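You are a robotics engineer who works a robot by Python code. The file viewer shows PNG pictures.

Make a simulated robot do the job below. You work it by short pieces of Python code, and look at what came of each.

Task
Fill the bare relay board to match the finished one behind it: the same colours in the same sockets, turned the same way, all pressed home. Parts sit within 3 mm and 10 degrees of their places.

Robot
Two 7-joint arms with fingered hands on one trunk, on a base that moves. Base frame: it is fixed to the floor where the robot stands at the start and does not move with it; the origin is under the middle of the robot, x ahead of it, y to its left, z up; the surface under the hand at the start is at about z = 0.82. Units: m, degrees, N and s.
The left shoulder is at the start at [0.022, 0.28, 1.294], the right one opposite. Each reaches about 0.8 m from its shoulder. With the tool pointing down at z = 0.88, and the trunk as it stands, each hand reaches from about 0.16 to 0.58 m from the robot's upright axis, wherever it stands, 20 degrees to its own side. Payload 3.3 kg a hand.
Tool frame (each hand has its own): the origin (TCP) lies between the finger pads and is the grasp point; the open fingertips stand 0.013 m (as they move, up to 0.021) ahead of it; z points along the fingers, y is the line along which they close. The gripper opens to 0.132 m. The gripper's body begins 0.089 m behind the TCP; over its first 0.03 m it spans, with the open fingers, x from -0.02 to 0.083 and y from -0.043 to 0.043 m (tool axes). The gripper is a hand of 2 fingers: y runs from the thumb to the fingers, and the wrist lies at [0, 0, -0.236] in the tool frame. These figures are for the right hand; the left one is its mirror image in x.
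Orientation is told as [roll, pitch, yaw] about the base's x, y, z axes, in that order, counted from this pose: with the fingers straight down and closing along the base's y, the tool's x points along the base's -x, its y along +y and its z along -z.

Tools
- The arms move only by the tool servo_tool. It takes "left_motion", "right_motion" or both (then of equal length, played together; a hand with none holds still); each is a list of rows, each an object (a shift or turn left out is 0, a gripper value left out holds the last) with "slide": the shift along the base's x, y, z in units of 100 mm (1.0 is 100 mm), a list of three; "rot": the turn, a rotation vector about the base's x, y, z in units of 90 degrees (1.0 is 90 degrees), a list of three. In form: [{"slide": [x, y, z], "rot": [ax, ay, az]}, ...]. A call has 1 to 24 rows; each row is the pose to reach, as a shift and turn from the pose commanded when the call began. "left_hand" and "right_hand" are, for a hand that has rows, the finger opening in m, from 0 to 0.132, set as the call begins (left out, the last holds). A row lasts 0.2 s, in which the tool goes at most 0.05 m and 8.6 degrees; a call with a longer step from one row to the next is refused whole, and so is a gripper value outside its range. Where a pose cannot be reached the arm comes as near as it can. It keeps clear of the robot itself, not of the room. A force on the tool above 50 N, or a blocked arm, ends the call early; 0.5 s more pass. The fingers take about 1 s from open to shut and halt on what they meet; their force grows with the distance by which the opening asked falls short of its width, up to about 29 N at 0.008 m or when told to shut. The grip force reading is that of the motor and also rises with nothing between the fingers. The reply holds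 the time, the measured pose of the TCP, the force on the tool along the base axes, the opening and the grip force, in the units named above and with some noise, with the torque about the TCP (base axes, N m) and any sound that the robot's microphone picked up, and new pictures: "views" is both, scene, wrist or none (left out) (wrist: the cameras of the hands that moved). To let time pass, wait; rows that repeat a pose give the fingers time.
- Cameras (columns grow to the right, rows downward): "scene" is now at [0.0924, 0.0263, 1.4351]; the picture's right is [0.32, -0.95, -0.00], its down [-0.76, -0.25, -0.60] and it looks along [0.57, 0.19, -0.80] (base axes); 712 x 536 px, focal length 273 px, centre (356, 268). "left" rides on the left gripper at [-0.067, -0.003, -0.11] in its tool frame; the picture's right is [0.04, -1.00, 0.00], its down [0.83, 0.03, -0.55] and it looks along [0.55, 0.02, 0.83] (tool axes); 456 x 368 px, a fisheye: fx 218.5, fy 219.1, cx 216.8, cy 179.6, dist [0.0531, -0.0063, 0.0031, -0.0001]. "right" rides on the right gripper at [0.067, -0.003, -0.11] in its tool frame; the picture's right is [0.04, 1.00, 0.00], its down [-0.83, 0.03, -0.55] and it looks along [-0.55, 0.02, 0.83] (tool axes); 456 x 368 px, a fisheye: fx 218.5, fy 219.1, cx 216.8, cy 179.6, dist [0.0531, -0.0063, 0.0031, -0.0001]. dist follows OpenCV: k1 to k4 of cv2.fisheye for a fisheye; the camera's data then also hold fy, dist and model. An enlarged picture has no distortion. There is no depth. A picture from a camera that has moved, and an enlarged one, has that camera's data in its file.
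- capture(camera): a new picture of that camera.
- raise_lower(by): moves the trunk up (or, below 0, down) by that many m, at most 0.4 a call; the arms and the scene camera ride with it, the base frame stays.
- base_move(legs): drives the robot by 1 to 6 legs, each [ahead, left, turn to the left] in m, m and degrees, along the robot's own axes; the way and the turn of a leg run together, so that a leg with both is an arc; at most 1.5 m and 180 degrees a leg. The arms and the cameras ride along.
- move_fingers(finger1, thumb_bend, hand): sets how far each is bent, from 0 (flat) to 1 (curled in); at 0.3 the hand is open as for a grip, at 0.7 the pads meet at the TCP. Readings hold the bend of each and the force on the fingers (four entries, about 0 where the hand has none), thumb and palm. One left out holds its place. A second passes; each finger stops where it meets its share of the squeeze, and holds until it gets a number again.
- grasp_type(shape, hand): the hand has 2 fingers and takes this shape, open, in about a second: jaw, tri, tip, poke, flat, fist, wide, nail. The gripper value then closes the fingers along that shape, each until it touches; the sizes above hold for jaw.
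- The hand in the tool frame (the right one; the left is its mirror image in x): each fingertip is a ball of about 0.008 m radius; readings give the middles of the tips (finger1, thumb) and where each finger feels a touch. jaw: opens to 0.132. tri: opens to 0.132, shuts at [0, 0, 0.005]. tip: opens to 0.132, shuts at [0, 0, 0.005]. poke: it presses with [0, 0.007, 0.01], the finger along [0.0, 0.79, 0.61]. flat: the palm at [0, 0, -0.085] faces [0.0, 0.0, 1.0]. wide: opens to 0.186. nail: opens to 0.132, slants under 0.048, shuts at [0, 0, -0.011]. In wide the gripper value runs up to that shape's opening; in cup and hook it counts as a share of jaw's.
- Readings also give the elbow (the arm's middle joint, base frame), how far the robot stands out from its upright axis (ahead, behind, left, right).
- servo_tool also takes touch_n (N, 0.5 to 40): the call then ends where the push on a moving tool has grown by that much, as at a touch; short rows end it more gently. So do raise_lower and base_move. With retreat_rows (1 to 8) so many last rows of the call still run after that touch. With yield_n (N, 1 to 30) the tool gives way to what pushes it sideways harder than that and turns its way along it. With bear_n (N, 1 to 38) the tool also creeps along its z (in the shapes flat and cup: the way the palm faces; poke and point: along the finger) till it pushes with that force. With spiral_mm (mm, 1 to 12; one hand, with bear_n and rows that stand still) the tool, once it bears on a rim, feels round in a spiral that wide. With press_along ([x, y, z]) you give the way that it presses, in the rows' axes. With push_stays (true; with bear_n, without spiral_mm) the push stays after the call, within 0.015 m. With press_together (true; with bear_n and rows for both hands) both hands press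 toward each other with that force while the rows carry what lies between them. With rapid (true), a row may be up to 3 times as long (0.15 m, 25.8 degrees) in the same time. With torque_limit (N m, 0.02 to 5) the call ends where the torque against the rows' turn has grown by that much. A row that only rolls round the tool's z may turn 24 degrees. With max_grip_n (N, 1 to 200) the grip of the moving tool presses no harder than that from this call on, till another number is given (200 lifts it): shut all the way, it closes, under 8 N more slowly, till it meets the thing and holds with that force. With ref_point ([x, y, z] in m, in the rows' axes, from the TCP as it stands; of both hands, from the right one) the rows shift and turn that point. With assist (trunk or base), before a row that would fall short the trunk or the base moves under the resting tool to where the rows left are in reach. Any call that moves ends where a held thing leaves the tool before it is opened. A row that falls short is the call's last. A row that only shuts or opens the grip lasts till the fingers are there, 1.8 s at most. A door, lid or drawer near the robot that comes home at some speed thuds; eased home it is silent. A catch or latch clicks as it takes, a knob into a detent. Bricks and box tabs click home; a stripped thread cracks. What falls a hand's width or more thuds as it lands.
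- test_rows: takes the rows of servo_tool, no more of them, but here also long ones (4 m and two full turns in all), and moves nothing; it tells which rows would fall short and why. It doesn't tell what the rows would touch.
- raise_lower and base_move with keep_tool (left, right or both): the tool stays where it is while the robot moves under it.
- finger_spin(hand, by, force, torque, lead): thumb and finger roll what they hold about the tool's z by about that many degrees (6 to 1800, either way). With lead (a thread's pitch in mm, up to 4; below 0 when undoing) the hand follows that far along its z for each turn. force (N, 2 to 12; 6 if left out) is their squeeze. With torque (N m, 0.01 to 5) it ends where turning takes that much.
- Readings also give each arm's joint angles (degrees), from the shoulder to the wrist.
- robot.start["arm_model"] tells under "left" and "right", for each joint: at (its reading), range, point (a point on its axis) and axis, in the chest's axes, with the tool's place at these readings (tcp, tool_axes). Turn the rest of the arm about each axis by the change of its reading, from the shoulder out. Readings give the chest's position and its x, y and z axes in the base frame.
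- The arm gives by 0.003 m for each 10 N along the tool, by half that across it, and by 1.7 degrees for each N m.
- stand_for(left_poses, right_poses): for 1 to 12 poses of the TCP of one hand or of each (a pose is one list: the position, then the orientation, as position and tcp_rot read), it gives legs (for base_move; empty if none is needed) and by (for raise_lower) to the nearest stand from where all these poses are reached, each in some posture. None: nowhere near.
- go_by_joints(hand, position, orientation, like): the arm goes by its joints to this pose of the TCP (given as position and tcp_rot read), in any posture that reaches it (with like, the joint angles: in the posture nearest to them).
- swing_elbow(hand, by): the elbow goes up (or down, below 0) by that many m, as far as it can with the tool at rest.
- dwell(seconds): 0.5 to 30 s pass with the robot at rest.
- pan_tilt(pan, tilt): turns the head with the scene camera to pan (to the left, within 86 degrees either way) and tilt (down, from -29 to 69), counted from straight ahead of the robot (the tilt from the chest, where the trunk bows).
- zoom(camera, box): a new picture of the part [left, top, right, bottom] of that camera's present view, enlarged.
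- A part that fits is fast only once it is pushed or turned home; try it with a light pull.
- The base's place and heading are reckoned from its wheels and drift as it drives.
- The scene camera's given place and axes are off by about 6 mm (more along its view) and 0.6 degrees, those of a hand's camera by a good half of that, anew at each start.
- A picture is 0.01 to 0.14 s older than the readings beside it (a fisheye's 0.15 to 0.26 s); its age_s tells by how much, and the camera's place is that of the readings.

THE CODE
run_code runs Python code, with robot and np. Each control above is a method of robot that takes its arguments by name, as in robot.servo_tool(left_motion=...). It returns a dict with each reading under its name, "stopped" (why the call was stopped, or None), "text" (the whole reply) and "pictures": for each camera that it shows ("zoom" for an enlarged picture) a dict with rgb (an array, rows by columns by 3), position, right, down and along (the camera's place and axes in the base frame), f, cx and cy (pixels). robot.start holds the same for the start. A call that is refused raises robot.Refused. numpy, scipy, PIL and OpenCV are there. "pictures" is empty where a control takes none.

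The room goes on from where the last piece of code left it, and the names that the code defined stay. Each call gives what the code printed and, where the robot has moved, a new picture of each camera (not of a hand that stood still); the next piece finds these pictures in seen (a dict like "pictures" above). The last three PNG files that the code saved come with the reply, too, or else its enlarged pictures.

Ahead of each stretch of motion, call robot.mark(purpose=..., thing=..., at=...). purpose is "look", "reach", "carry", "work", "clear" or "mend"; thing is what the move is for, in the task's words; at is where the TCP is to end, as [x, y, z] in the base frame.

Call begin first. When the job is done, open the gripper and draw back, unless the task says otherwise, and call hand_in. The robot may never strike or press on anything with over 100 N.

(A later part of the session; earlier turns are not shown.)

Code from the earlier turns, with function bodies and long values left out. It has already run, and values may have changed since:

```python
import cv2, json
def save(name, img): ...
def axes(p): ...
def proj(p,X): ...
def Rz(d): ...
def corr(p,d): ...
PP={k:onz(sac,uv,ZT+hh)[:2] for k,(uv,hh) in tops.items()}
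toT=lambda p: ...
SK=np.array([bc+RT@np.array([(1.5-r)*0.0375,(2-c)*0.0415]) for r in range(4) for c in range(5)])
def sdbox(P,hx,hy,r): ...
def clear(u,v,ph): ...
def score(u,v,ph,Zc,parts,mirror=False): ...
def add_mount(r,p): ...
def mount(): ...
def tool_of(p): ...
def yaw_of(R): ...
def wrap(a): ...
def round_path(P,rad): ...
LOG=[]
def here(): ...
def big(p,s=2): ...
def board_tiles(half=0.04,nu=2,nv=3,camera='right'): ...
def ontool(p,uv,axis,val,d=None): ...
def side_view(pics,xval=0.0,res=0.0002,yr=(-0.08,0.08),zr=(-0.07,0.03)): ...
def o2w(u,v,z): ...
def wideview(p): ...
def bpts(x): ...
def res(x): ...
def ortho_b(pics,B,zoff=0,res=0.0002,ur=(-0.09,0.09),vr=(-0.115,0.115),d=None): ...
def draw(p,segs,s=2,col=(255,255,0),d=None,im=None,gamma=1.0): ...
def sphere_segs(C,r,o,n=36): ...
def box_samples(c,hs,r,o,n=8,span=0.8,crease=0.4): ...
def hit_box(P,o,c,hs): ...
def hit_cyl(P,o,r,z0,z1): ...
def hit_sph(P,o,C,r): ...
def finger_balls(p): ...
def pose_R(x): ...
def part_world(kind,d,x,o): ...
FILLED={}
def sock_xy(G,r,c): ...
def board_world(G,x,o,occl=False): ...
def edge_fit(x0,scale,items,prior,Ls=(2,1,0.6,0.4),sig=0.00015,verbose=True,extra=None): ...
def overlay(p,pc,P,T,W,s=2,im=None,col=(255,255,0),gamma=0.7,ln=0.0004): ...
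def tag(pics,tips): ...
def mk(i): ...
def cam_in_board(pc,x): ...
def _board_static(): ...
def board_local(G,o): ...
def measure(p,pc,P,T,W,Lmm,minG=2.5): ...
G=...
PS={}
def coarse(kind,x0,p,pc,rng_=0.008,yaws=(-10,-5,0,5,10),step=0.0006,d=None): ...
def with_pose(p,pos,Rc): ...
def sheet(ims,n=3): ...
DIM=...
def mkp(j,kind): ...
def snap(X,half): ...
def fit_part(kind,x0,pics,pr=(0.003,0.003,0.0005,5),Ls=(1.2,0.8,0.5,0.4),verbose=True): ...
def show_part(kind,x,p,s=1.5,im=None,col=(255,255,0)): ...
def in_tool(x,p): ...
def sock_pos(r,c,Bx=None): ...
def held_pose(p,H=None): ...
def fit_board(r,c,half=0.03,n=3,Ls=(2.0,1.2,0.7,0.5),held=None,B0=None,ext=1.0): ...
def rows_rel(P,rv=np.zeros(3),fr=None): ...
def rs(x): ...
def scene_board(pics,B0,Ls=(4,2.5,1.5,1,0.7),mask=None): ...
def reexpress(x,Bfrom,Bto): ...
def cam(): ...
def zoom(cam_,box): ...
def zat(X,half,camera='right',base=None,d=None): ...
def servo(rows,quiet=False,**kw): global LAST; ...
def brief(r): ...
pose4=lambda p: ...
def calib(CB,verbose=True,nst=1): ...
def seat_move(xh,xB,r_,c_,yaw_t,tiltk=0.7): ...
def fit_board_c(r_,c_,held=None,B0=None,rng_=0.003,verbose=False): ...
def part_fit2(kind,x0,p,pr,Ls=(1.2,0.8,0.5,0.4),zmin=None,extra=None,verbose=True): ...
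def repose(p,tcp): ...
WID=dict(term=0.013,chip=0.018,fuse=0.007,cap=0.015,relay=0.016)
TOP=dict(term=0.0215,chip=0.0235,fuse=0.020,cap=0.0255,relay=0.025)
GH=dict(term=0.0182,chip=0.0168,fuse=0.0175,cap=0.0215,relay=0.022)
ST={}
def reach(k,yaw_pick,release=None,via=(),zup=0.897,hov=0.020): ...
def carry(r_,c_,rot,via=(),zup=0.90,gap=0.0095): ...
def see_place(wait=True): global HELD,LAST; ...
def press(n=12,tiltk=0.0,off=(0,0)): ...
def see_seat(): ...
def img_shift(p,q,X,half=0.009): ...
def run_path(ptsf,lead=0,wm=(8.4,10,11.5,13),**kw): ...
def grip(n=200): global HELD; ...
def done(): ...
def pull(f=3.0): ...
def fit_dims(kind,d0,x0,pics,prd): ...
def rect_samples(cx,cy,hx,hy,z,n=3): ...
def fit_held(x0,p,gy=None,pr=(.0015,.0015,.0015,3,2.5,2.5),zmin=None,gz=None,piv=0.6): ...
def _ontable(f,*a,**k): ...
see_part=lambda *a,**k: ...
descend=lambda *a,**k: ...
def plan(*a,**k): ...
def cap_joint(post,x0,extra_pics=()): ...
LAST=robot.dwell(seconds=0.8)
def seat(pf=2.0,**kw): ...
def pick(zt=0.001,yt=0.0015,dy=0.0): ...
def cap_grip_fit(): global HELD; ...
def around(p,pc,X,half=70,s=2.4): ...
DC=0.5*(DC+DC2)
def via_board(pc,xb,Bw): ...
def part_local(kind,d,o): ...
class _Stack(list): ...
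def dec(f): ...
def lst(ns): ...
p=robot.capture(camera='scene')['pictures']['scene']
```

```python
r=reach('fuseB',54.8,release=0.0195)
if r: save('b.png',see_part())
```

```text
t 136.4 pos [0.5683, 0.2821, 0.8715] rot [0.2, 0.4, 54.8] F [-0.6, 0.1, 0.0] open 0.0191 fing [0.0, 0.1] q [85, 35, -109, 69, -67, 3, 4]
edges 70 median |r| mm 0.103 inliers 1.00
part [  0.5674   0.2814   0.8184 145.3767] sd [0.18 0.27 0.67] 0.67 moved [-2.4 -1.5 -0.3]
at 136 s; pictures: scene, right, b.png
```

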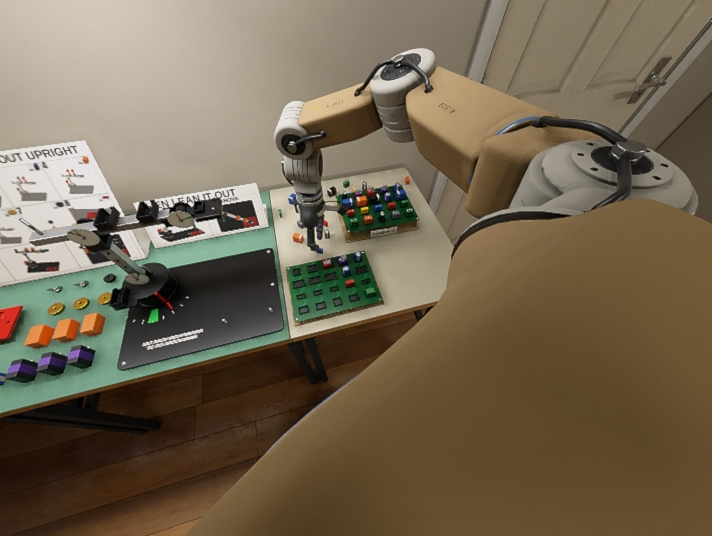

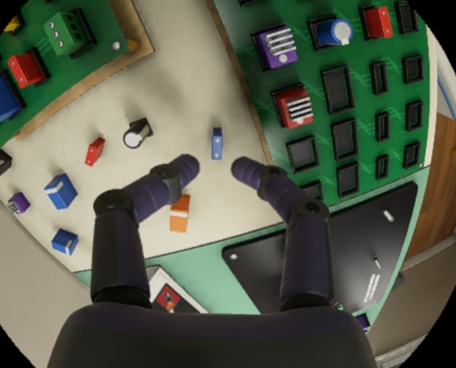

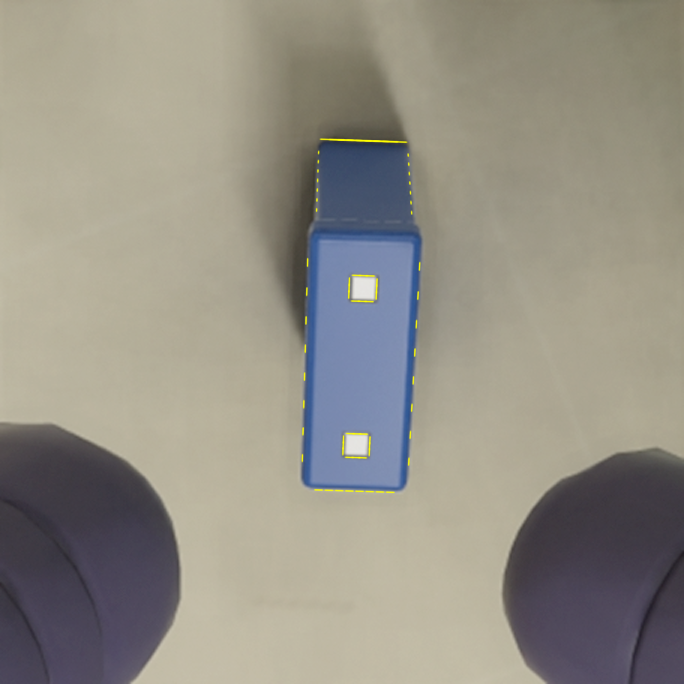

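```python
ok=pick()
```

```text
t 137.7 pos [0.5681, 0.281, 0.8438] rot [-0.1, -0.1, 55.3] F [0.6, -1.2, 0.0] open 0.0146 fing [0.1, 0.1] q [81, 34, -110, 66, -63, 2, 3]
edges 74 median |r| mm 0.076 inliers 0.92
tips in part mm [-0.74  1.33 19.44] yaw off -0.27 table 0.8194
t 138.8 pos [0.5682, 0.2811, 0.8438] rot [-0.1, -0.2, 55.3] F [-0.4, 0.7, 0.4] open 0.005 fing [26.4, 26.4] q [81, 34, -110, 66, -63, 2, 3]
edges 26 median |r| mm 0.068 inliers 0.92
held [  0.5682   0.2825   0.82   144.2886   0.1192   1.0292] sd [0.37 0.31 0.45] [2.3 0.5 1.5] tips in part [-0.77  1.28 19.57]
pick ok True
at 139 s; pictures: scene, right, a.png
```

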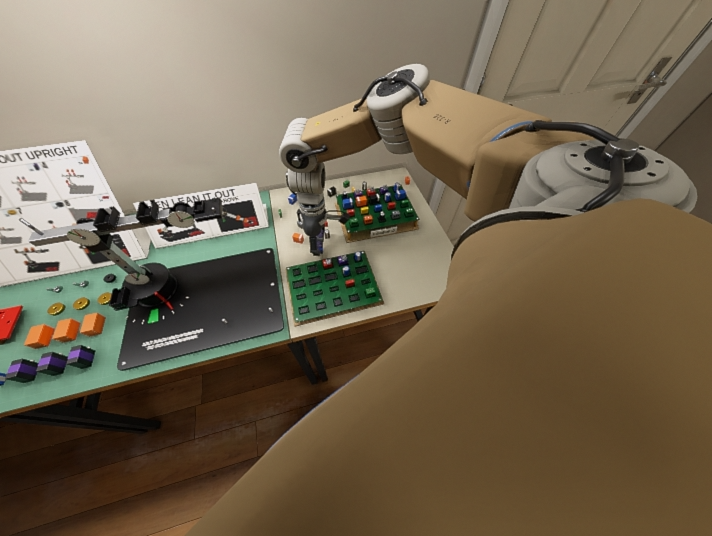

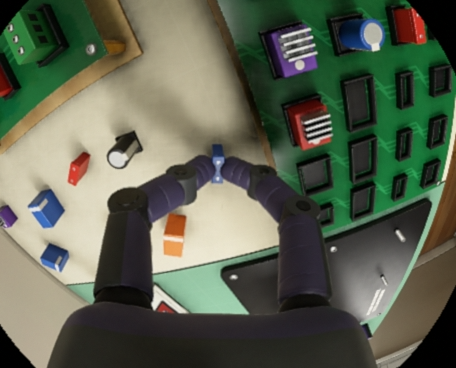

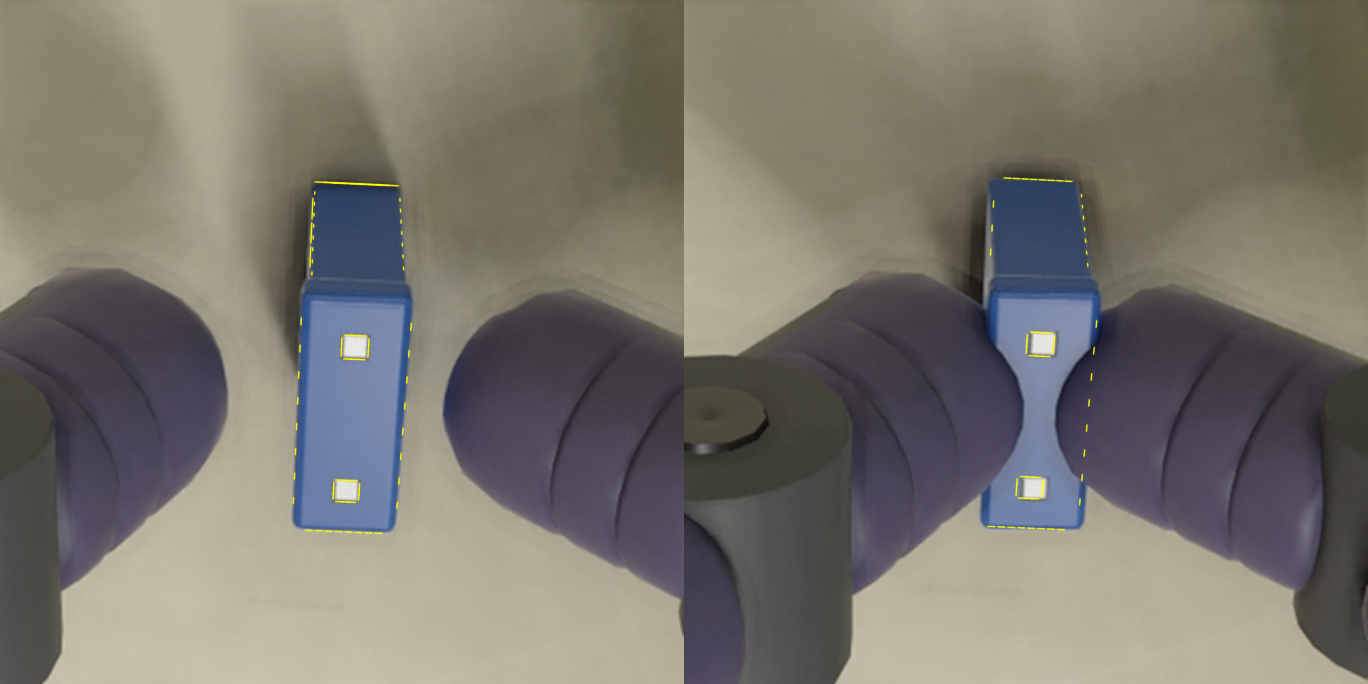

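```python
print(LAST['right_fingertips'],LAST['right_touch'],LAST['right_opening'],LAST['right_finger forces'])
for r,_ in LOG:
    if r.get('right_opening',1)<0.0075: print(r['time'],r['right_opening'],r['right_fingertips'],r.get('right_touch'),r['right_finger forces'][0])
t,R=here(); p=snap(t+R@(0,0,0.012),0.024)
save('b.png',show_part('fuse',held_pose(p),p,2))
```

```text
[[0.0005, 0.0098, 0.0041], [0.0005, -0.0078, 0.0029]] [[-0.0002, 0.0053, 0.0047], [0.0007, -0.0018, 0.0041]] 0.005 [26.4, 0.0, 0.0, 0.0, 26.4, 0.1]
89.7 0.0051 [[0.0003, 0.0103, 0.0046], [0.0005, -0.0071, 0.0035]] [[0.0001, 0.0055, 0.0032], [-0.0001, -0.0028, 0.0036]] 26.1
93.2 0.0047 [[0.0003, 0.0103, 0.0046], [0.0005, -0.0071, 0.0035]] [[-0.0001, 0.0045, 0.003], [0.0002, -0.0018, 0.0035]] 26.0
96.5 0.0061 [[0.0002, 0.0088, 0.0026], [0.0005, -0.0071, 0.0035]] [[-0.0001, 0.0054, 0.0037], [0.0003, -0.0036, 0.0031]] 35.0
97.1 0.0057 [[0.0002, 0.0088, 0.0026], [0.0005, -0.0071, 0.0035]] [[-0.0002, 0.0044, 0.0029], [-0.0001, -0.0033, 0.0033]] 28.2
98.4 0.0057 [[0.0002, 0.0088, 0.0026], [0.0005, -0.0071, 0.0035]] [[-0.0003, 0.0051, 0.003], [0.0008, -0.0028, 0.003]] 28.3
101.5 0.0065 [[0.0002, 0.0088, 0.0026], [0.0005, -0.0071, 0.0035]] [[0.0003, 0.0049, 0.0054], [0.0003, -0.003, 0.0037]] 36.9
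138.8 0.005 [[0.0005, 0.0098, 0.0041], [0.0005, -0.0078, 0.0029]] [[-0.0002, 0.0053, 0.0047], [0.0007, -0.0018, 0.0041]] 26.4
at 139 s; pictures: b.png
```

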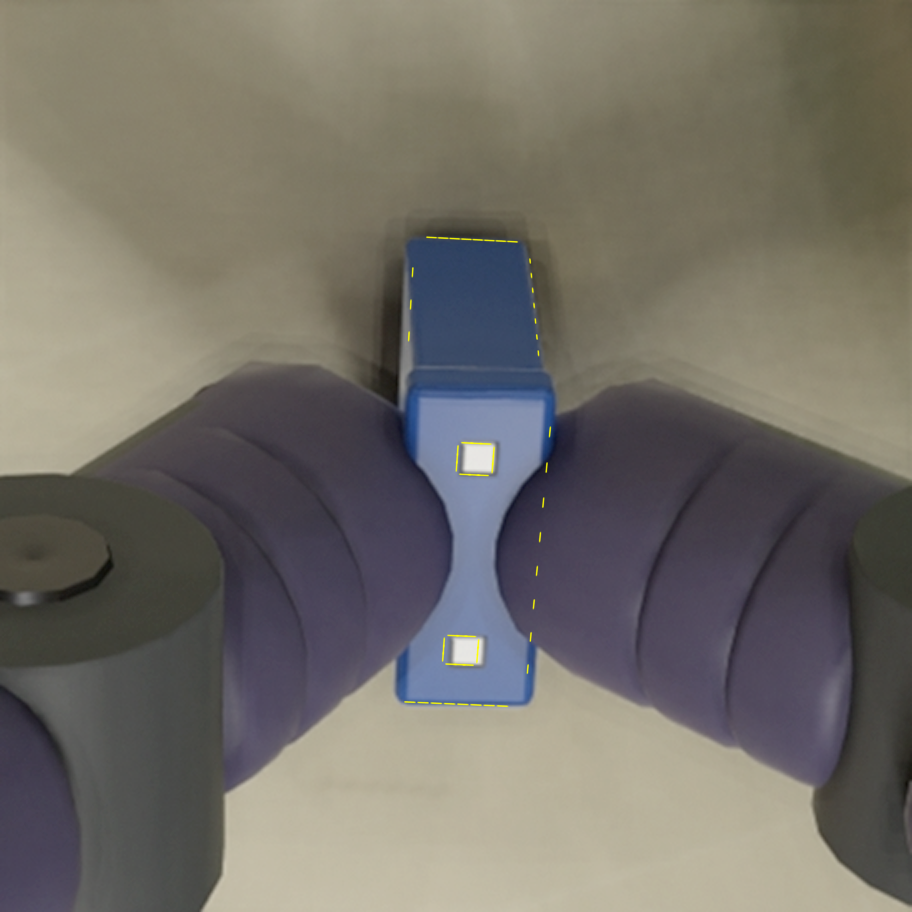

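```python
r=carry(2,2,25)
if r: save('b.png',see_place())
```

```text
t 141.5 pos [0.4319, 0.2944, 0.8713] rot [0.3, -0.2, 80.8] F [-0.5, 0.1, 0.7] open 0.0049 fing [26.3, 26.2] q [83, 43, -109, 110, -68, -13, 9]
edges 31 median |r| mm 0.120 inliers 0.87
held [  0.4315   0.2947   0.8475 168.1851   0.0078   2.0451] sd [0.35 0.25 0.42] [2.2 0.5 1.3] tips in part [-1.06  1.35 19.22]
edges 176 median |r| mm 0.068 inliers 0.90
board [  0.4503   0.2915   0.8374 -10.1324  -0.0636  -0.0377] sd [0.05 0.1  0.12] | in socket mm [-0.06 -0.14 10.06] turn -1.68
at 142 s; pictures: scene, right, b.png
```

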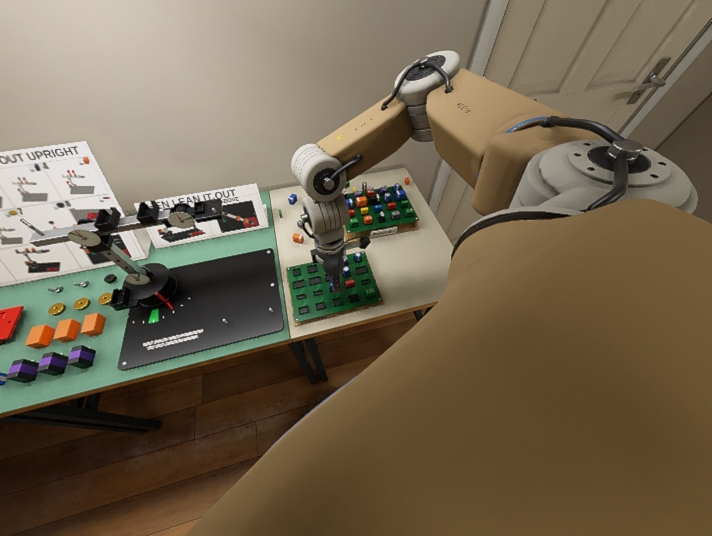

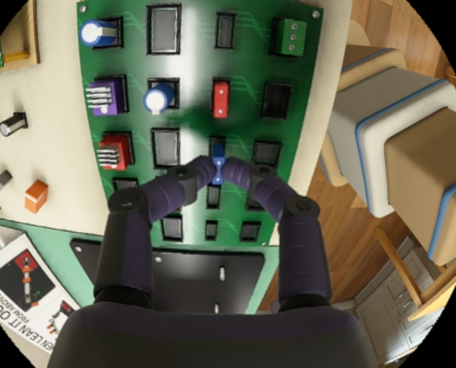

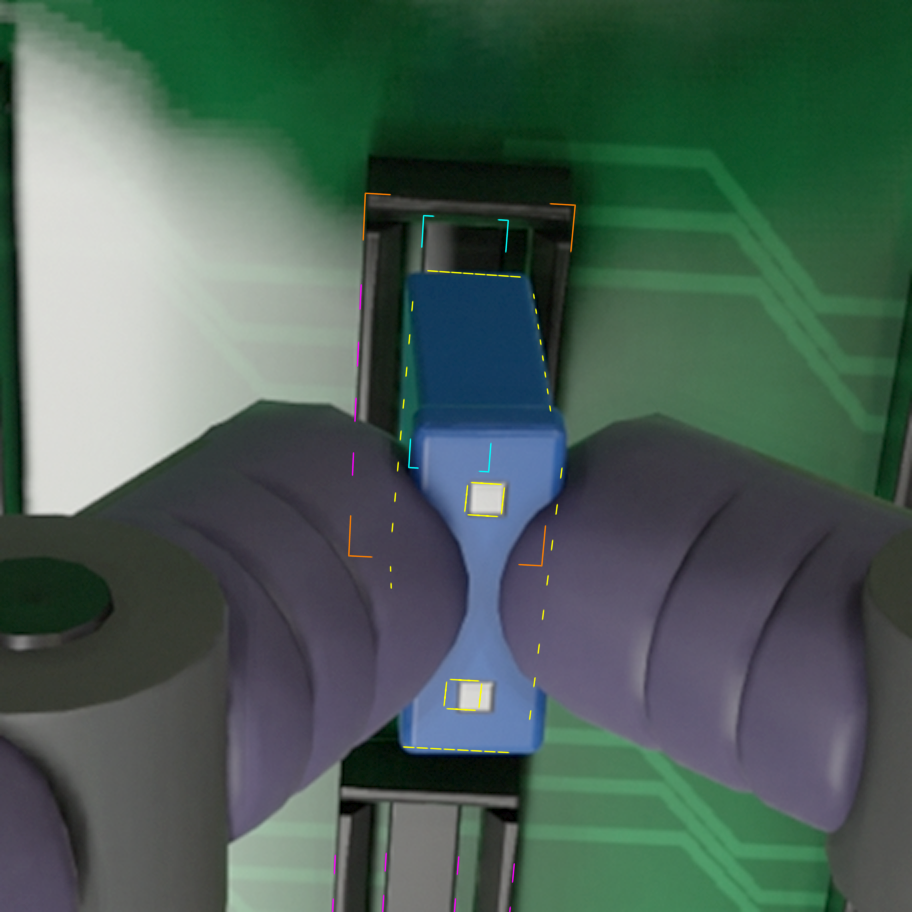

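```python
p=ST['hp']
x0=ST['xh'].copy(); x0[3]+=2; x0[5]+=2
xh,g=fit_held(x0,p,gz=(ST['g2'][2],0.0007),pr=(0.0015,0.0015,0.0015,3,2.5,5))
xh,g=fit_held(xh,p,gz=(ST['g2'][2],0.0007),pr=(0.0015,0.0015,0.0015,3,2.5,5))
xB=ST['xB']
print(((Rz(xB[3]).T@(xh[:3]-sock_pos(2,2,xB)))*1000).round(2),wrap(xh[3]-xB[3]-ST['ty']))
save('b.png',show_part('fuse',xh,p,2))
```

```text
edges 33 median |r| mm 0.106 inliers 0.91
held [  0.4317   0.2946   0.8475 168.3446   0.0159   2.9909] sd [0.29 0.25 0.41] [2.  0.5 1.4] tips in part [-1.24  1.34 19.15]
edges 30 median |r| mm 0.102 inliers 0.93
held [  0.4318   0.2946   0.8475 167.1682   0.0012   2.824 ] sd [0.27 0.25 0.42] [2.  0.5 1.5] tips in part [-1.1   1.34 19.19]
[ 0.19 -0.16 10.08] -2.6994747634608984
at 142 s; pictures: b.png
```

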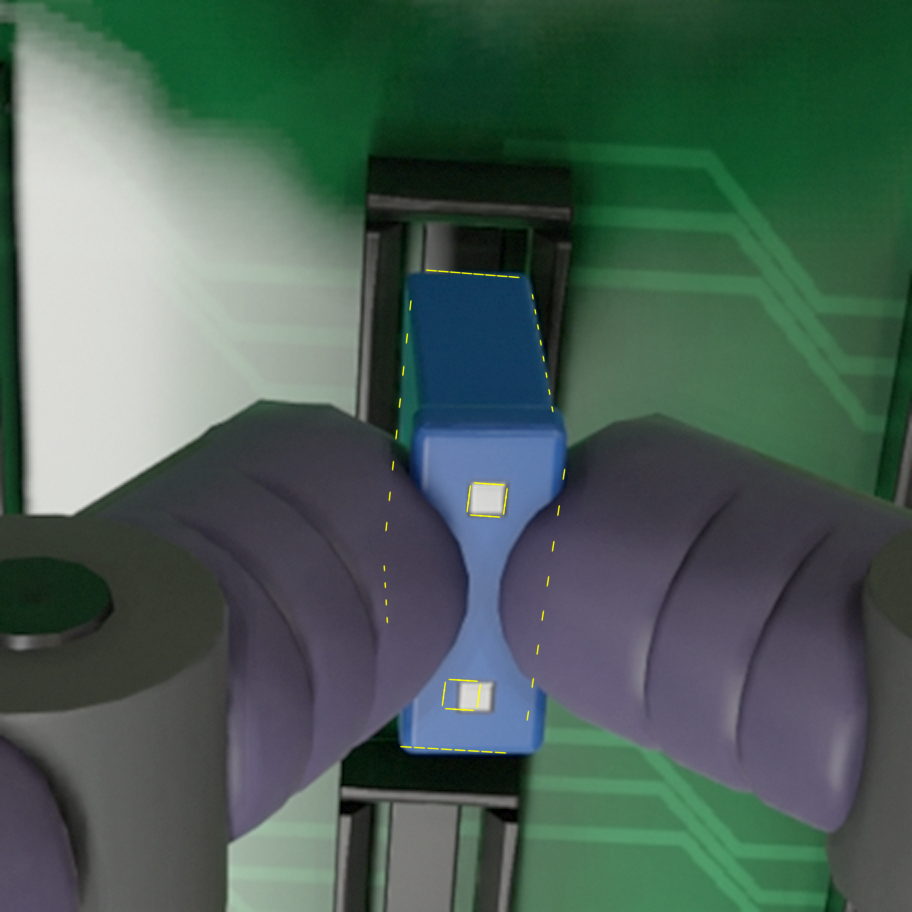

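```python
from scipy.optimize import least_squares
def pts_fit(x0,p,pairs,s=2,gz=None):
    pc=corr(p,DC); t,R=tool_of(p); gp=t+R@np.array((0,0,0.0045))
    def f(x):
        Rp=pose_R(x); r=[]
        for L,uv in pairs: r+=list((proj(pc,x[:3]+Rp@np.array(L))*s-np.array(uv))/1.5)
        g=Rp.T@(gp-x[:3])
        r+=[(g[1]-ST['g'][1])/0.0003,(g[2]-ST['g2'][2])/0.0007,(x[4]-x0[4])/1.0]
        return np.array(r)
    o=least_squares(f,x0,x_scale=[.001]*3+[1]*3); print(o.x.round(4),o.fun.round(1)); return o.x
d=DIM['fuse']
xh=pts_fit(ST['xh'],p,[((0,d[5],d[2]),(486.5,498.5)),((0,-d[5],d[2]),(475.5,696)),((0,d[1]/2,0.0002),(469,275)),((0,-d[1]/2-0.0004,d[2]-0.0003),(471.5,753))])
print(((Rz(xB[3]).T@(xh[:3]-sock_pos(2,2,xB)))*1000).round(2),wrap(xh[3]-xB[3]-ST['ty']))
save('b.png',show_part('fuse',xh,p,2))
```

```text
[  0.4314   0.2948   0.8477 170.8909  -0.3495   2.6908] [ 0.   0.3 -0.1 -0.2  0.   0.2  0.1 -0.4  0.1 -0.8 -0.4]
[-0.22 -0.04 10.23] 1.0232316465730946
at 142 s; pictures: b.png
```

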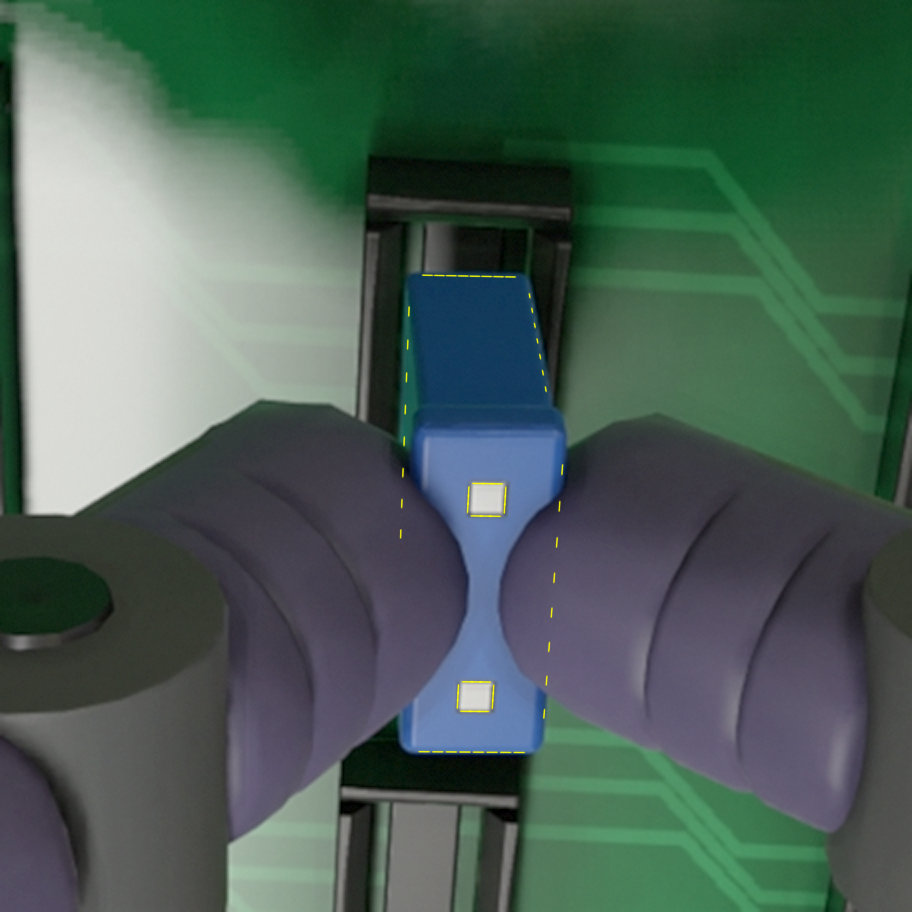

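```python
def fit_held(x0,p,gy=None,pr=(0.0015,0.0015,0.0015,3,2.5,3.5),zmin=None,gz=None,piv=0.6):
    t,R=tool_of(p); gp=t+R@np.array((0,0,0.0045))
    gy=ST['g'][1] if gy is None else gy
    tx0=held_pose(p,in_tool(np.r_[ST['x2'],0,0],ST['pre']))[4]
    yw=yaw_of(R); box=ST['kind']!='cap'
    def ex(x):
        g=pose_R(x).T@(gp-x[:3])
        e=[(g[1]-gy)/0.0003,g[0]/0.0012,(x[4]-tx0)/piv]
        if gz: e.append((g[2]-gz[0])/gz[1])
        if box: e.append(((x[3]+90-yw+90)%180-90)/0.5)
        return np.array(e)
    x0=np.array(x0,float)
    if box: x0[3]-=((x0[3]+90-yw+90)%180-90)
    x,sd=part_fit2(ST['kind'],x0,p,pr,Ls=(1.2,0.8,0.6,0.4),zmin=zmin,extra=ex)
    g=pose_R(x).T@(gp-x[:3])
    print('held',x.round(4),'sd',(sd[:3]*1000).round(2),sd[3:].round(1),'tips in part',(g*1000).round(2))
    return x,g
x_,g_=fit_held(ST['xh'],p,gz=(ST['g2'][2],0.0007))
ST['xh']=xh; HELD=in_tool(xh,p)
seat(n=12,pf=1.2,tiltk=0)
```

```text
edges 36 median |r| mm 0.119 inliers 0.89
held [  0.4312   0.2947   0.8476 170.7677   0.0409   2.3451] sd [0.24 0.25 0.4 ] [0.5 0.5 1.2] tips in part [-1.42  1.35 19.08]
move mm [  0.2   -0.01 -10.23] turn [ 0.    0.   -1.02]
t 144.6 pos [0.432, 0.2939, 0.8544] rot [0.1, -0.1, 80.0] F [0.9, 1.0, 7.0] open 0.0056 fing [28.3, 28.1] q [80, 42, -110, 107, -66, -14, 8]
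   > heard: snap
t 145.3 pos [0.4319, 0.2939, 0.8548] rot [0.2, 0.0, 79.9] F [0.7, 1.0, -0.6] open 0.0055 fing [27.6, 27.8] q [80, 42, -110, 108, -66, -14, 8]
edges 172 median |r| mm 0.057 inliers 0.90
by the grip, in socket mm [ 0.33  0.82 -4.7 ] tips [[-0.0003, 0.009, 0.0038], [-0.0007, -0.0084, 0.0041]]
seated True rim False
at 145 s; pictures: scene, right, c.png
```

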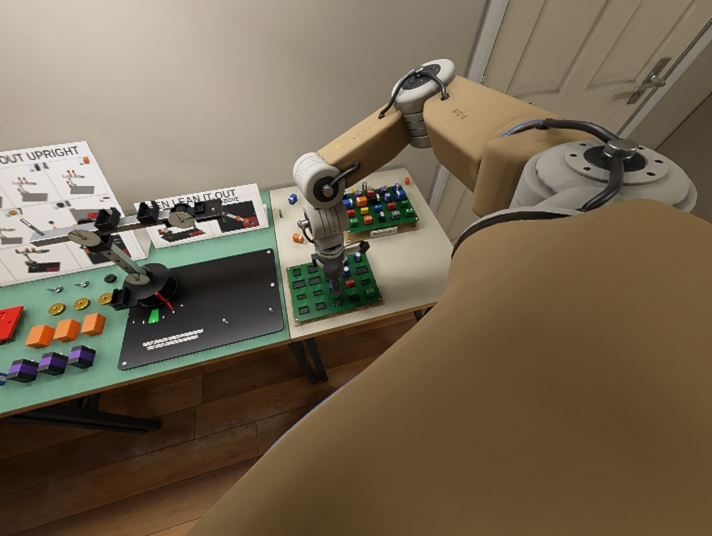

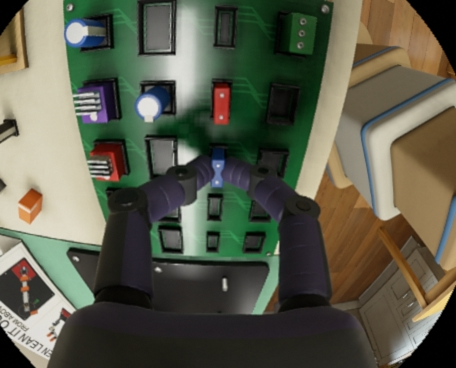

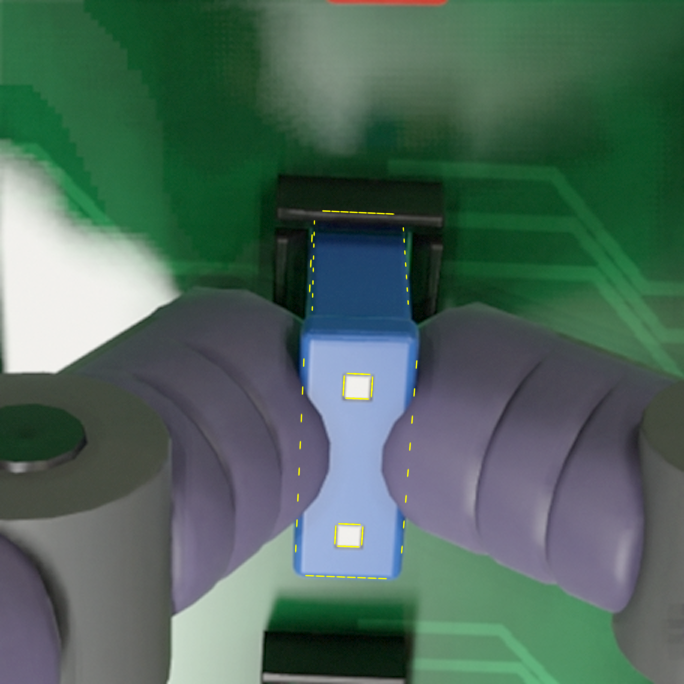

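```python
lst(['margin','toT'])
rem=[k for k in PS if k not in FILLED.values()]
print(rem)
print(SK.round(3)[:6], len(SK)); print({k:np.round(PP[k],3) for k in rem})
for k in rem: PP[k]=PS[k][:2].copy()
ua,va=toT(np.array([0.0194,0.4225]))
print('A',ua,va,35.1,clear(ua,va,35.1))
for st in [(ua,va,35.1,1.293),(-0.17,0.20,70,1.293),(-0.17,0.20,70,1.33),(-0.18,0.16,70,1.31),(-0.2,0.12,85,1.31)]:
    a,b=score(*st,rem)
    print(st,'clear',round(clear(*st[:3]),3)); print(' ',dict(zip(rem,(a*1000).round().astype(int).tolist()))); print((b*1000).round().astype(int).reshape(4,5))
```

```text
##### margin (xy, dz)
k=np.clip(((dz-dzs[0])/0.04),0,4); return map_coordinates(SD,[np.full(len(xy),k),((xy[(:,0)]-gx[0])/0.025),((gy[0]-xy[(:,1)])/0.025)],order=1,mode='constant',cval=-0.1)
##### toT (p)
return ((np.asarray(p)-O)@RT)
['relB1', 'chipP1', 'relK', 'termG1', 'fuseY', 'termO', 'fuseG', 'relB2', 'termS', 'fuseR1', 'relO', 'capK1', 'capK2']
[[0.52  0.358]
 [0.513 0.317]
 [0.505 0.276]
 [0.497 0.235]
 [0.49  0.195]
 [0.483 0.365]] 20
{'relB1': array([0.801, 0.278]), 'chipP1': array([0.815, 0.202]), 'relK': array([0.778, 0.152]), 'termG1': array([0.794, 0.091]), 'fuseY': array([0.754, 0.083]), 'termO': array([ 0.718, -0.104]), 'fuseG': array([0.757, 0.332]), 'relB2': array([0.727, 0.23 ]), 'termS': array([0.686, 0.292]), 'fuseR1': array([0.659, 0.225]), 'relO': array([0.635, 0.317]), 'capK1': array([0.612, 0.235]), 'capK2': array([0.746, 0.039])}
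A -0.33722375801000326 0.4148457221651543 35.1 0.09164125401574637
(np.float64(-0.33722375801000326), np.float64(0.4148457221651543), 35.1, 1.293) clear 0.092
  {'relB1': -100, 'chipP1': -100, 'relK': -118, 'termG1': -142, 'fuseY': -105, 'termO': -125, 'fuseG': -100, 'relB2': -77, 'termS': -44, 'fuseR1': -12, 'relO': -5, 'capK1': 24, 'capK2': -114}
[[ 88 112 131 145 143]
 [116 142 148 126 110]
 [139 142 118  94  75]
 [134 111  87  63  41]]
(-0.17, 0.2, 70, 1.293) clear 0.024
  {'relB1': 32, 'chipP1': 51, 'relK': 105, 'termG1': 103, 'fuseY': 145, 'termO': 125, 'fuseG': 40, 'relB2': 117, 'termS': 114, 'fuseR1': 114, 'relO': 127, 'capK1': 82, 'capK2': 143}
[[142 103  64  25 -14]
 [130  91  51  12 -27]
 [126  85  45   5 -30]
 [130  91  52  14 -23]]
(-0.17, 0.2, 70, 1.33) clear 0.024
  {'relB1': 20, 'chipP1': 40, 'relK': 90, 'termG1': 87, 'fuseY': 129, 'termO': 82, 'fuseG': 19, 'relB2': 101, 'termS': 99, 'fuseR1': 144, 'relO': 119, 'capK1': 112, 'capK2': 135}
[[151 138  99  60  21]
 [151 129  88  48   9]
 [148 127  86  46   8]
 [132 130  91  51  11]]
(-0.18, 0.16, 70, 1.31) clear 0.02
  {'relB1': -3, 'chipP1': 13, 'relK': 69, 'termG1': 70, 'fuseY': 112, 'termO': 129, 'fuseG': -6, 'relB2': 80, 'termS': 69, 'fuseR1': 135, 'relO': 86, 'capK1': 133, 'capK2': 120}
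[[119 154 115  76  37]
 [121 142 103  64  25]
 [121 138  97  55  16]
 [114 139 102  62  23]]
(-0.2, 0.12, 85, 1.31) clear 0.021
  {'relB1': 12, 'chipP1': 35, 'relK': 91, 'termG1': 85, 'fuseY': 127, 'termO': 64, 'fuseG': 15, 'relB2': 97, 'termS': 89, 'fuseR1': 142, 'relO': 115, 'capK1': 114, 'capK2': 121}
[[150 123  83  44  17]
 [159 118  77  35  -6]
 [156 115  73  32  -9]
 [153 111  70  29 -13]]
at 145 s; pictures: none, as the robot has not moved
```

```python
r=reach('capK1',165.4,release=0.013)
if r: save('b.png',see_part())
```

```text
t 149.7 pos [0.6175, 0.2397, 0.879] rot [-0.1, -0.4, 165.3] F [0.2, -0.3, 0.1] open 0.0126 fing [0.1, 0.0] q [91, 32, -128, 56, -56, 21, -111]
edges 81 median |r| mm 0.073 inliers 0.88
part [  0.6156   0.2393   0.819  253.7781] sd [0.37 0.11 0.7 ] 1.09 moved [-1.4 -1.3  0.3]
at 150 s; pictures: scene, right, b.png
```

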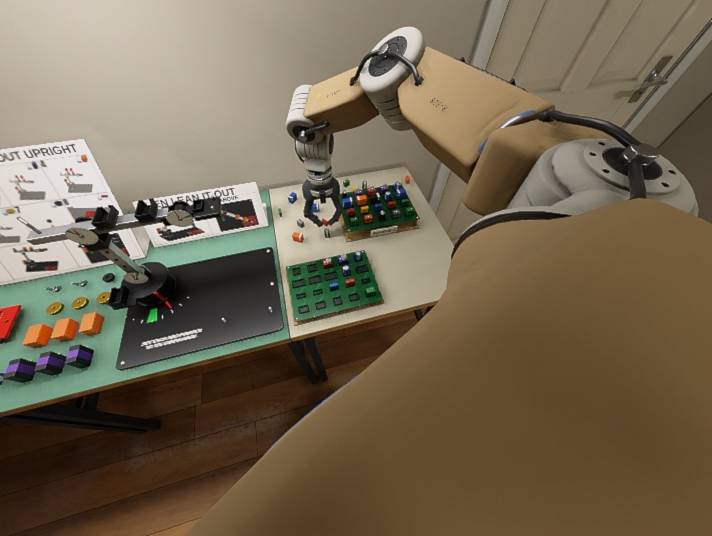

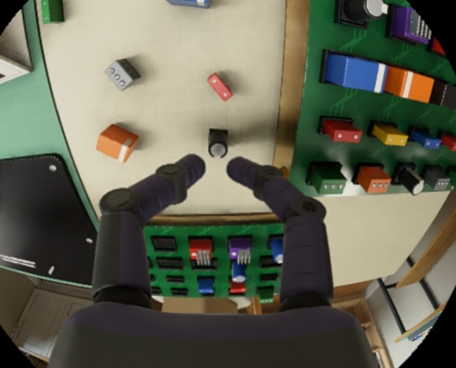

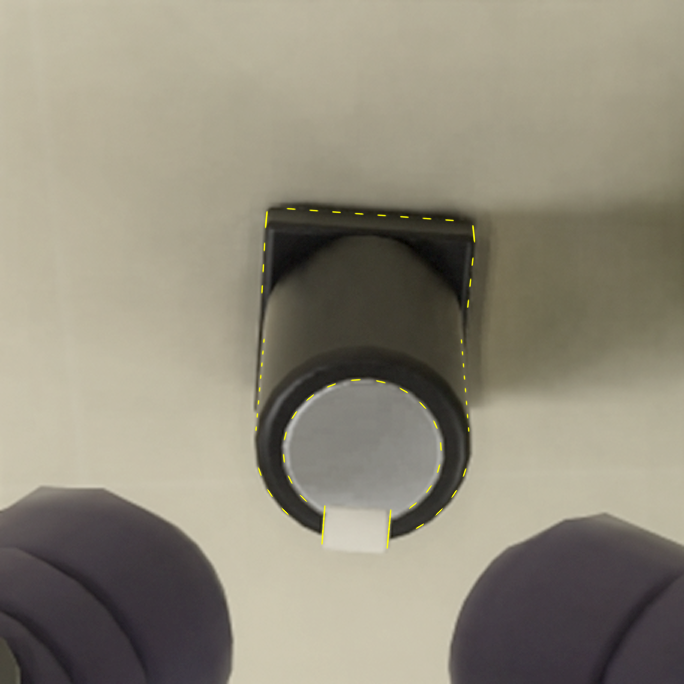

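```python
ok=pick(yt=0.0007)
if ok:
    cap_grip_fit(); save('b.png',show_part('cap',held_pose(ST['post']),ST['post'],2))
```

```text
t 150.9 pos [0.6169, 0.2407, 0.8463] rot [-0.1, -0.1, 164.0] F [0.1, -0.3, 0.6] open 0.0243 fing [0.1, 0.0] q [85, 31, -125, 51, -55, 19, -112]
edges 81 median |r| mm 0.058 inliers 0.88
tips in part mm [-0.63 -0.66 22.42] yaw off -0.16 table 0.8187
t 152.0 pos [0.6169, 0.2408, 0.8463] rot [-0.1, -0.1, 164.0] F [-1.0, -0.2, -0.2] open 0.0121 fing [18.9, 19.0] q [85, 31, -125, 51, -55, 19, -112]
edges 57 median |r| mm 0.098 inliers 0.96
held [   0.6176    0.2398    0.821  -105.9846    0.354     0.7376] sd [0.26 0.23 0.5 ] [1.5 0.5 0.7] tips in part [-0.95 -0.71 20.87]
pick ok True
edges 136 median |r| mm 0.055 inliers 0.97
held [   0.6178    0.2398    0.8201 -106.0669    1.8087    0.8834] sd [0.55 0.17 1.27] [1.   0.62 0.46] tips in part [-0.99 -0.31 21.79] dims [15.66 15.58 25.38  7.47  4.07  4.67  4.    7.62  5.49]
edges 136 median |r| mm 0.056 inliers 0.96
held [   0.618     0.2397    0.8206 -106.0599    1.6505    0.8812] sd [0.55 0.17 1.27] [1.   0.62 0.47] tips in part [-0.97 -0.6  21.27] dims [15.64 15.58 25.38  7.47  4.07  4.66  4.    7.62  5.48]
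[[-0.0012, 0.0088, 0.0045], [-0.0007, -0.0065, 0.0045]]
at 152 s; pictures: scene, right, a.png, b.png
```

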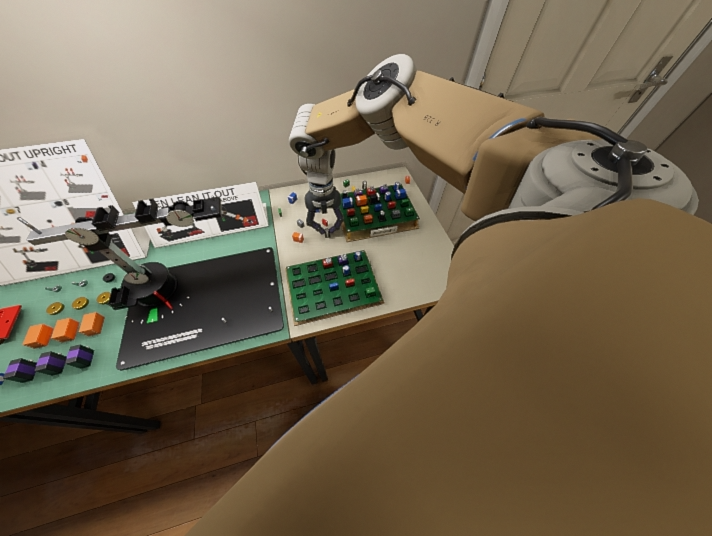

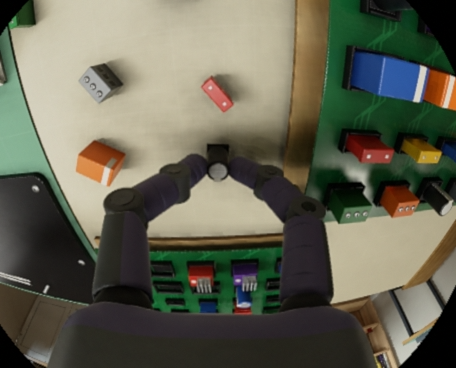

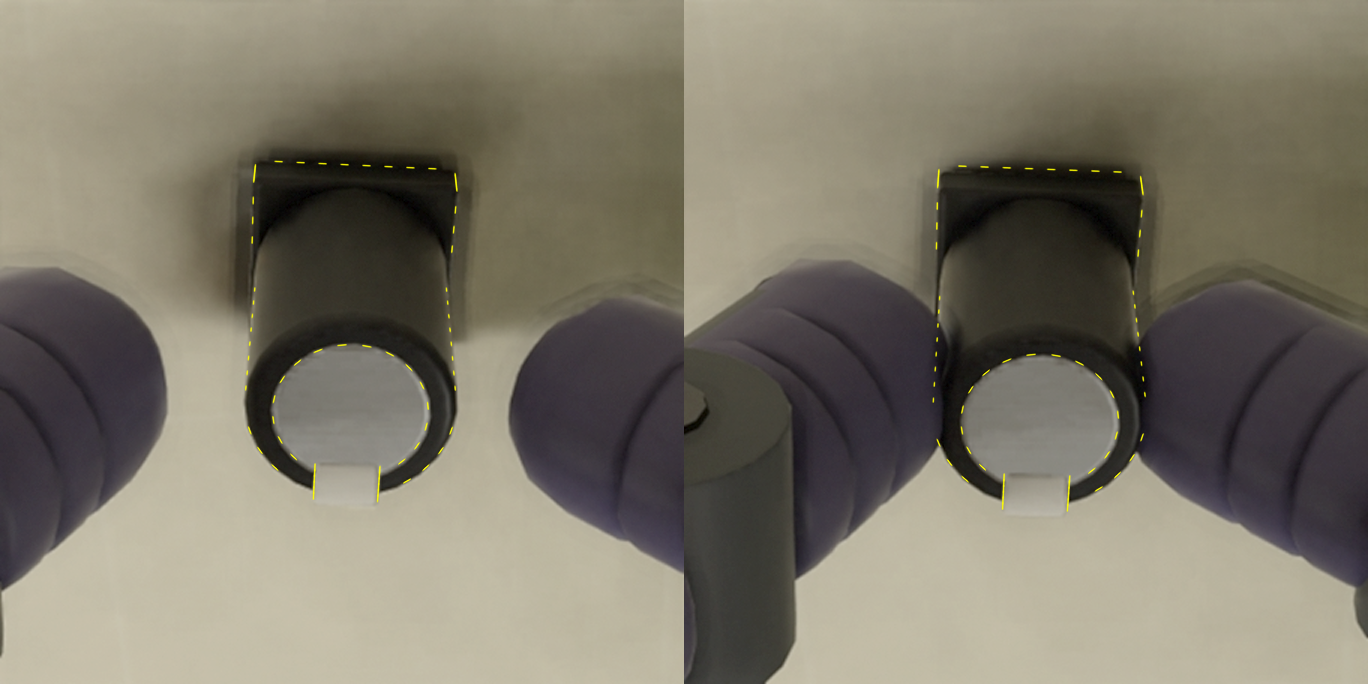

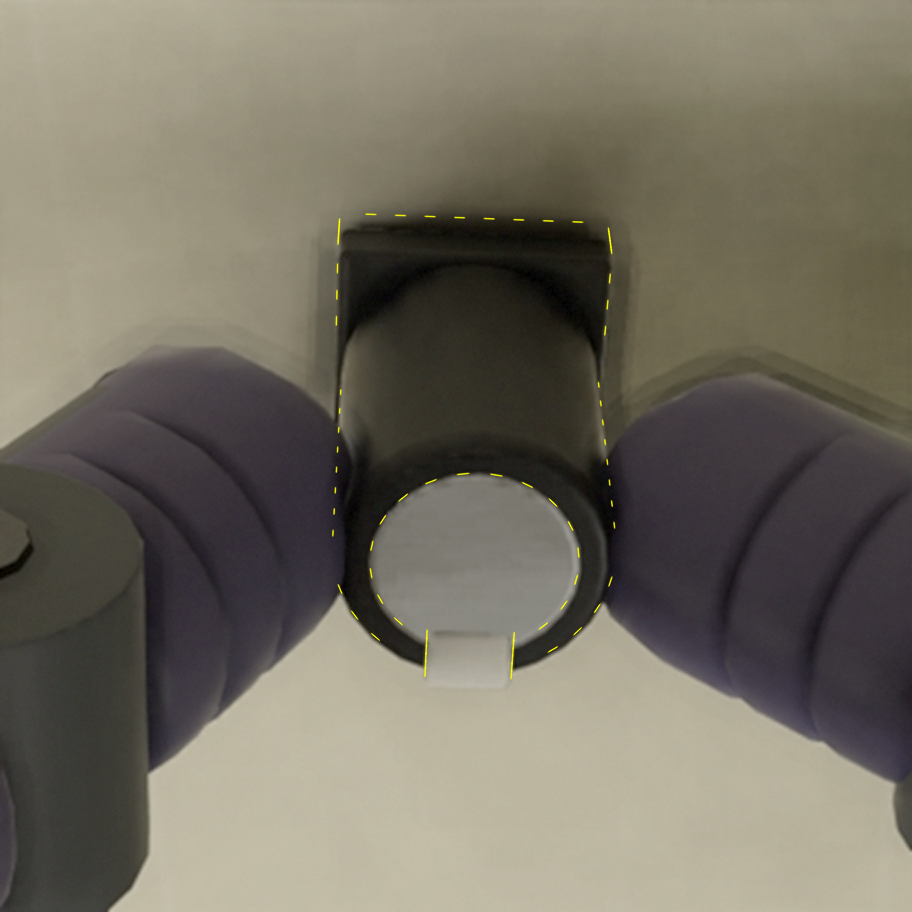

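```python
def bright(p,g=0.45,lo=0,hi=120,s=2):
    a=np.clip((p['rgb'].astype(float)-lo)/(hi-lo),0,1)**g*255
    q=dict(p); q['rgb']=a.astype(np.uint8); q.pop('_f',None); return q
post=ST['post']
t,R=here(); ps=[snap(t+R@(0,0,0.012),0.024) for _ in range(6)]
def avg(ps):
    q=dict(ps[-1]); q['rgb']=np.mean([p['rgb'] for p in ps],0).round().astype(np.uint8); q.pop('_f',None); return q
q=avg(ps)
x1=np.array([0.6176,0.2398,0.821,-105.9846,0.354,0.7376])
pc=corr(q,DC)
im=overlay(bright(q,1.0,10,90),pc,*part_world('cap',DIM['cap'],held_pose(q,in_tool(x1,post)),pc['position']),s=2,ln=0.0003,gamma=1.0)
save('b.png',im)
```

```text
at 152 s; pictures: b.png
```

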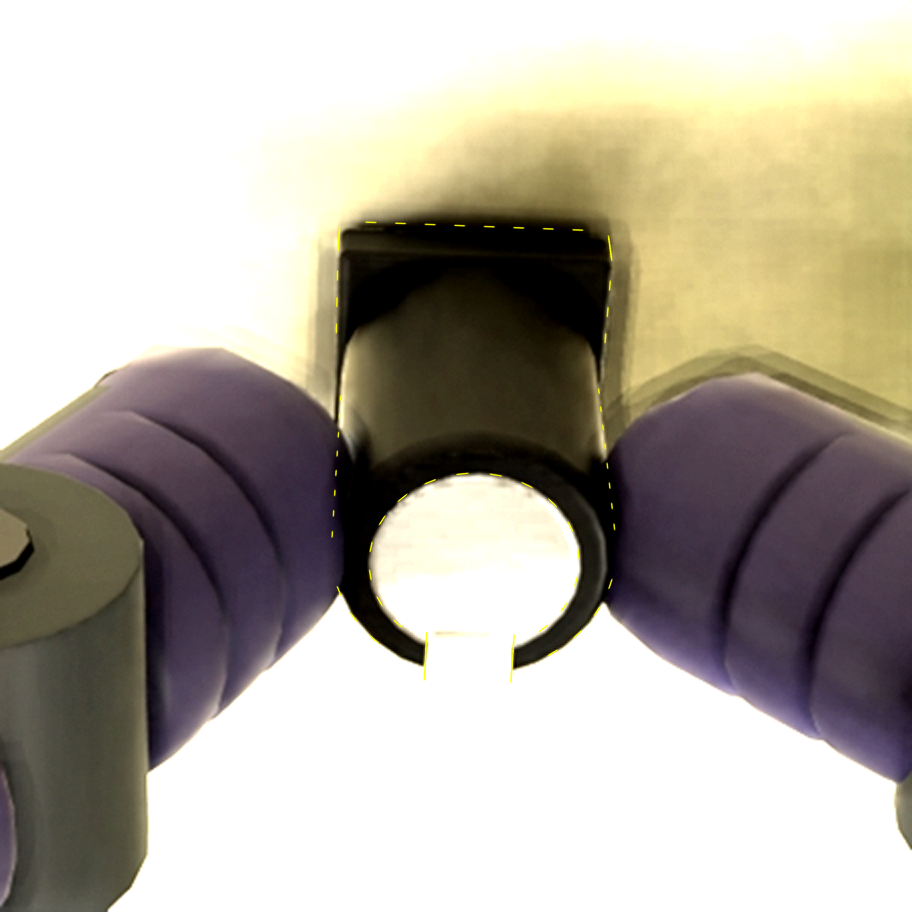

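```python
def reg_sim(p,q,mask_p,dx0=(0,0)):
    a=cv2.GaussianBlur(p['rgb'].astype(np.float32).mean(2),(0,0),1.0); b=cv2.GaussianBlur(q['rgb'].astype(np.float32).mean(2),(0,0),1.0)
    ys,xs=np.nonzero(mask_p); c=np.array([xs.mean(),ys.mean()]); va=a[ys,xs]
    from scipy.ndimage import map_coordinates as mc
    def f(z):
        X=c[0]+z[0]+(xs-c[0])*z[2]-(ys-c[1])*z[3]; Y=c[1]+z[1]+(ys-c[1])*z[2]+(xs-c[0])*z[3]
        return mc(b,[Y,X],order=1)*z[4]+z[5]-va
    o=least_squares(f,[dx0[0],dx0[1],1,0,1,0],x_scale=[1,1,.01,.01,.1,10],loss='soft_l1',f_scale=4)
    return c,o.x
pre=ST['pre']; x2=ST['x2']
pc0=corr(pre,DC); top=x2[:3]+[0,0,DIM['cap'][2]]
uv=proj(pc0,top); yy,xx=np.mgrid[:456,:456]; rad=0.0064*pre['f']/np.linalg.norm(pc0['position']-top)
mask=((xx-uv[0])**2+((yy-uv[1])/0.88)**2<rad**2)
c,z=reg_sim(pre,q,mask,(3,5)); print(c,z,pre['f'],q['f'])
dep0=(top-pc0['position'])@axes(pc0)[2]; 
def cap_top_after(pre,q,top,c,z):
    pc0=corr(pre,DC); pc1=corr(q,DC); uv=proj(pc0,top)
    dep0=(top-pc0['position'])@axes(pc0)[2]
    uv1=c+z[:2]+(uv-c)*z[2]; dep1=dep0/z[2]*q['f']/pre['f']
    A=axes(pc1); return pc1['position']+dep1*(A[2]+A[0]*(uv1[0]-q['cx'])/q['f']+A[1]*(uv1[1]-q['cy'])/q['f'])
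T1=cap_top_after(pre,q,top,c,z)
t0,R0=tool_of(pre); t1,R1=tool_of(q)
print('top in tool before',(R0.T@(top-t0)*1000).round(2),'after',(R1.T@(T1-t1)*1000).round(2))
print('first fit top',(R1.T@(held_pose(q,in_tool(x1,post))[:3]+pose_R(x1)@[0,0,DIM['cap'][2]]-t1)*1000).round(2))
print(LAST['right_fingertips'],pre['tips'])
```

```text
[233.6231 274.8181] [ 3.4675  7.3402  0.9945 -0.0084  1.0095 -0.4172] 1294.9 1290.8
top in tool before [0.65 0.63 2.45] after [-0.55  1.06  2.04]
first fit top [0.64 0.99 0.19]
[[0.0003, 0.0143, 0.0042], [0.0, -0.0126, 0.0034]] [[-0.0005, 0.0197, 0.0051], [0.0004, -0.0207, 0.0048]]
at 152 s; pictures: none, as the robot has not moved
```

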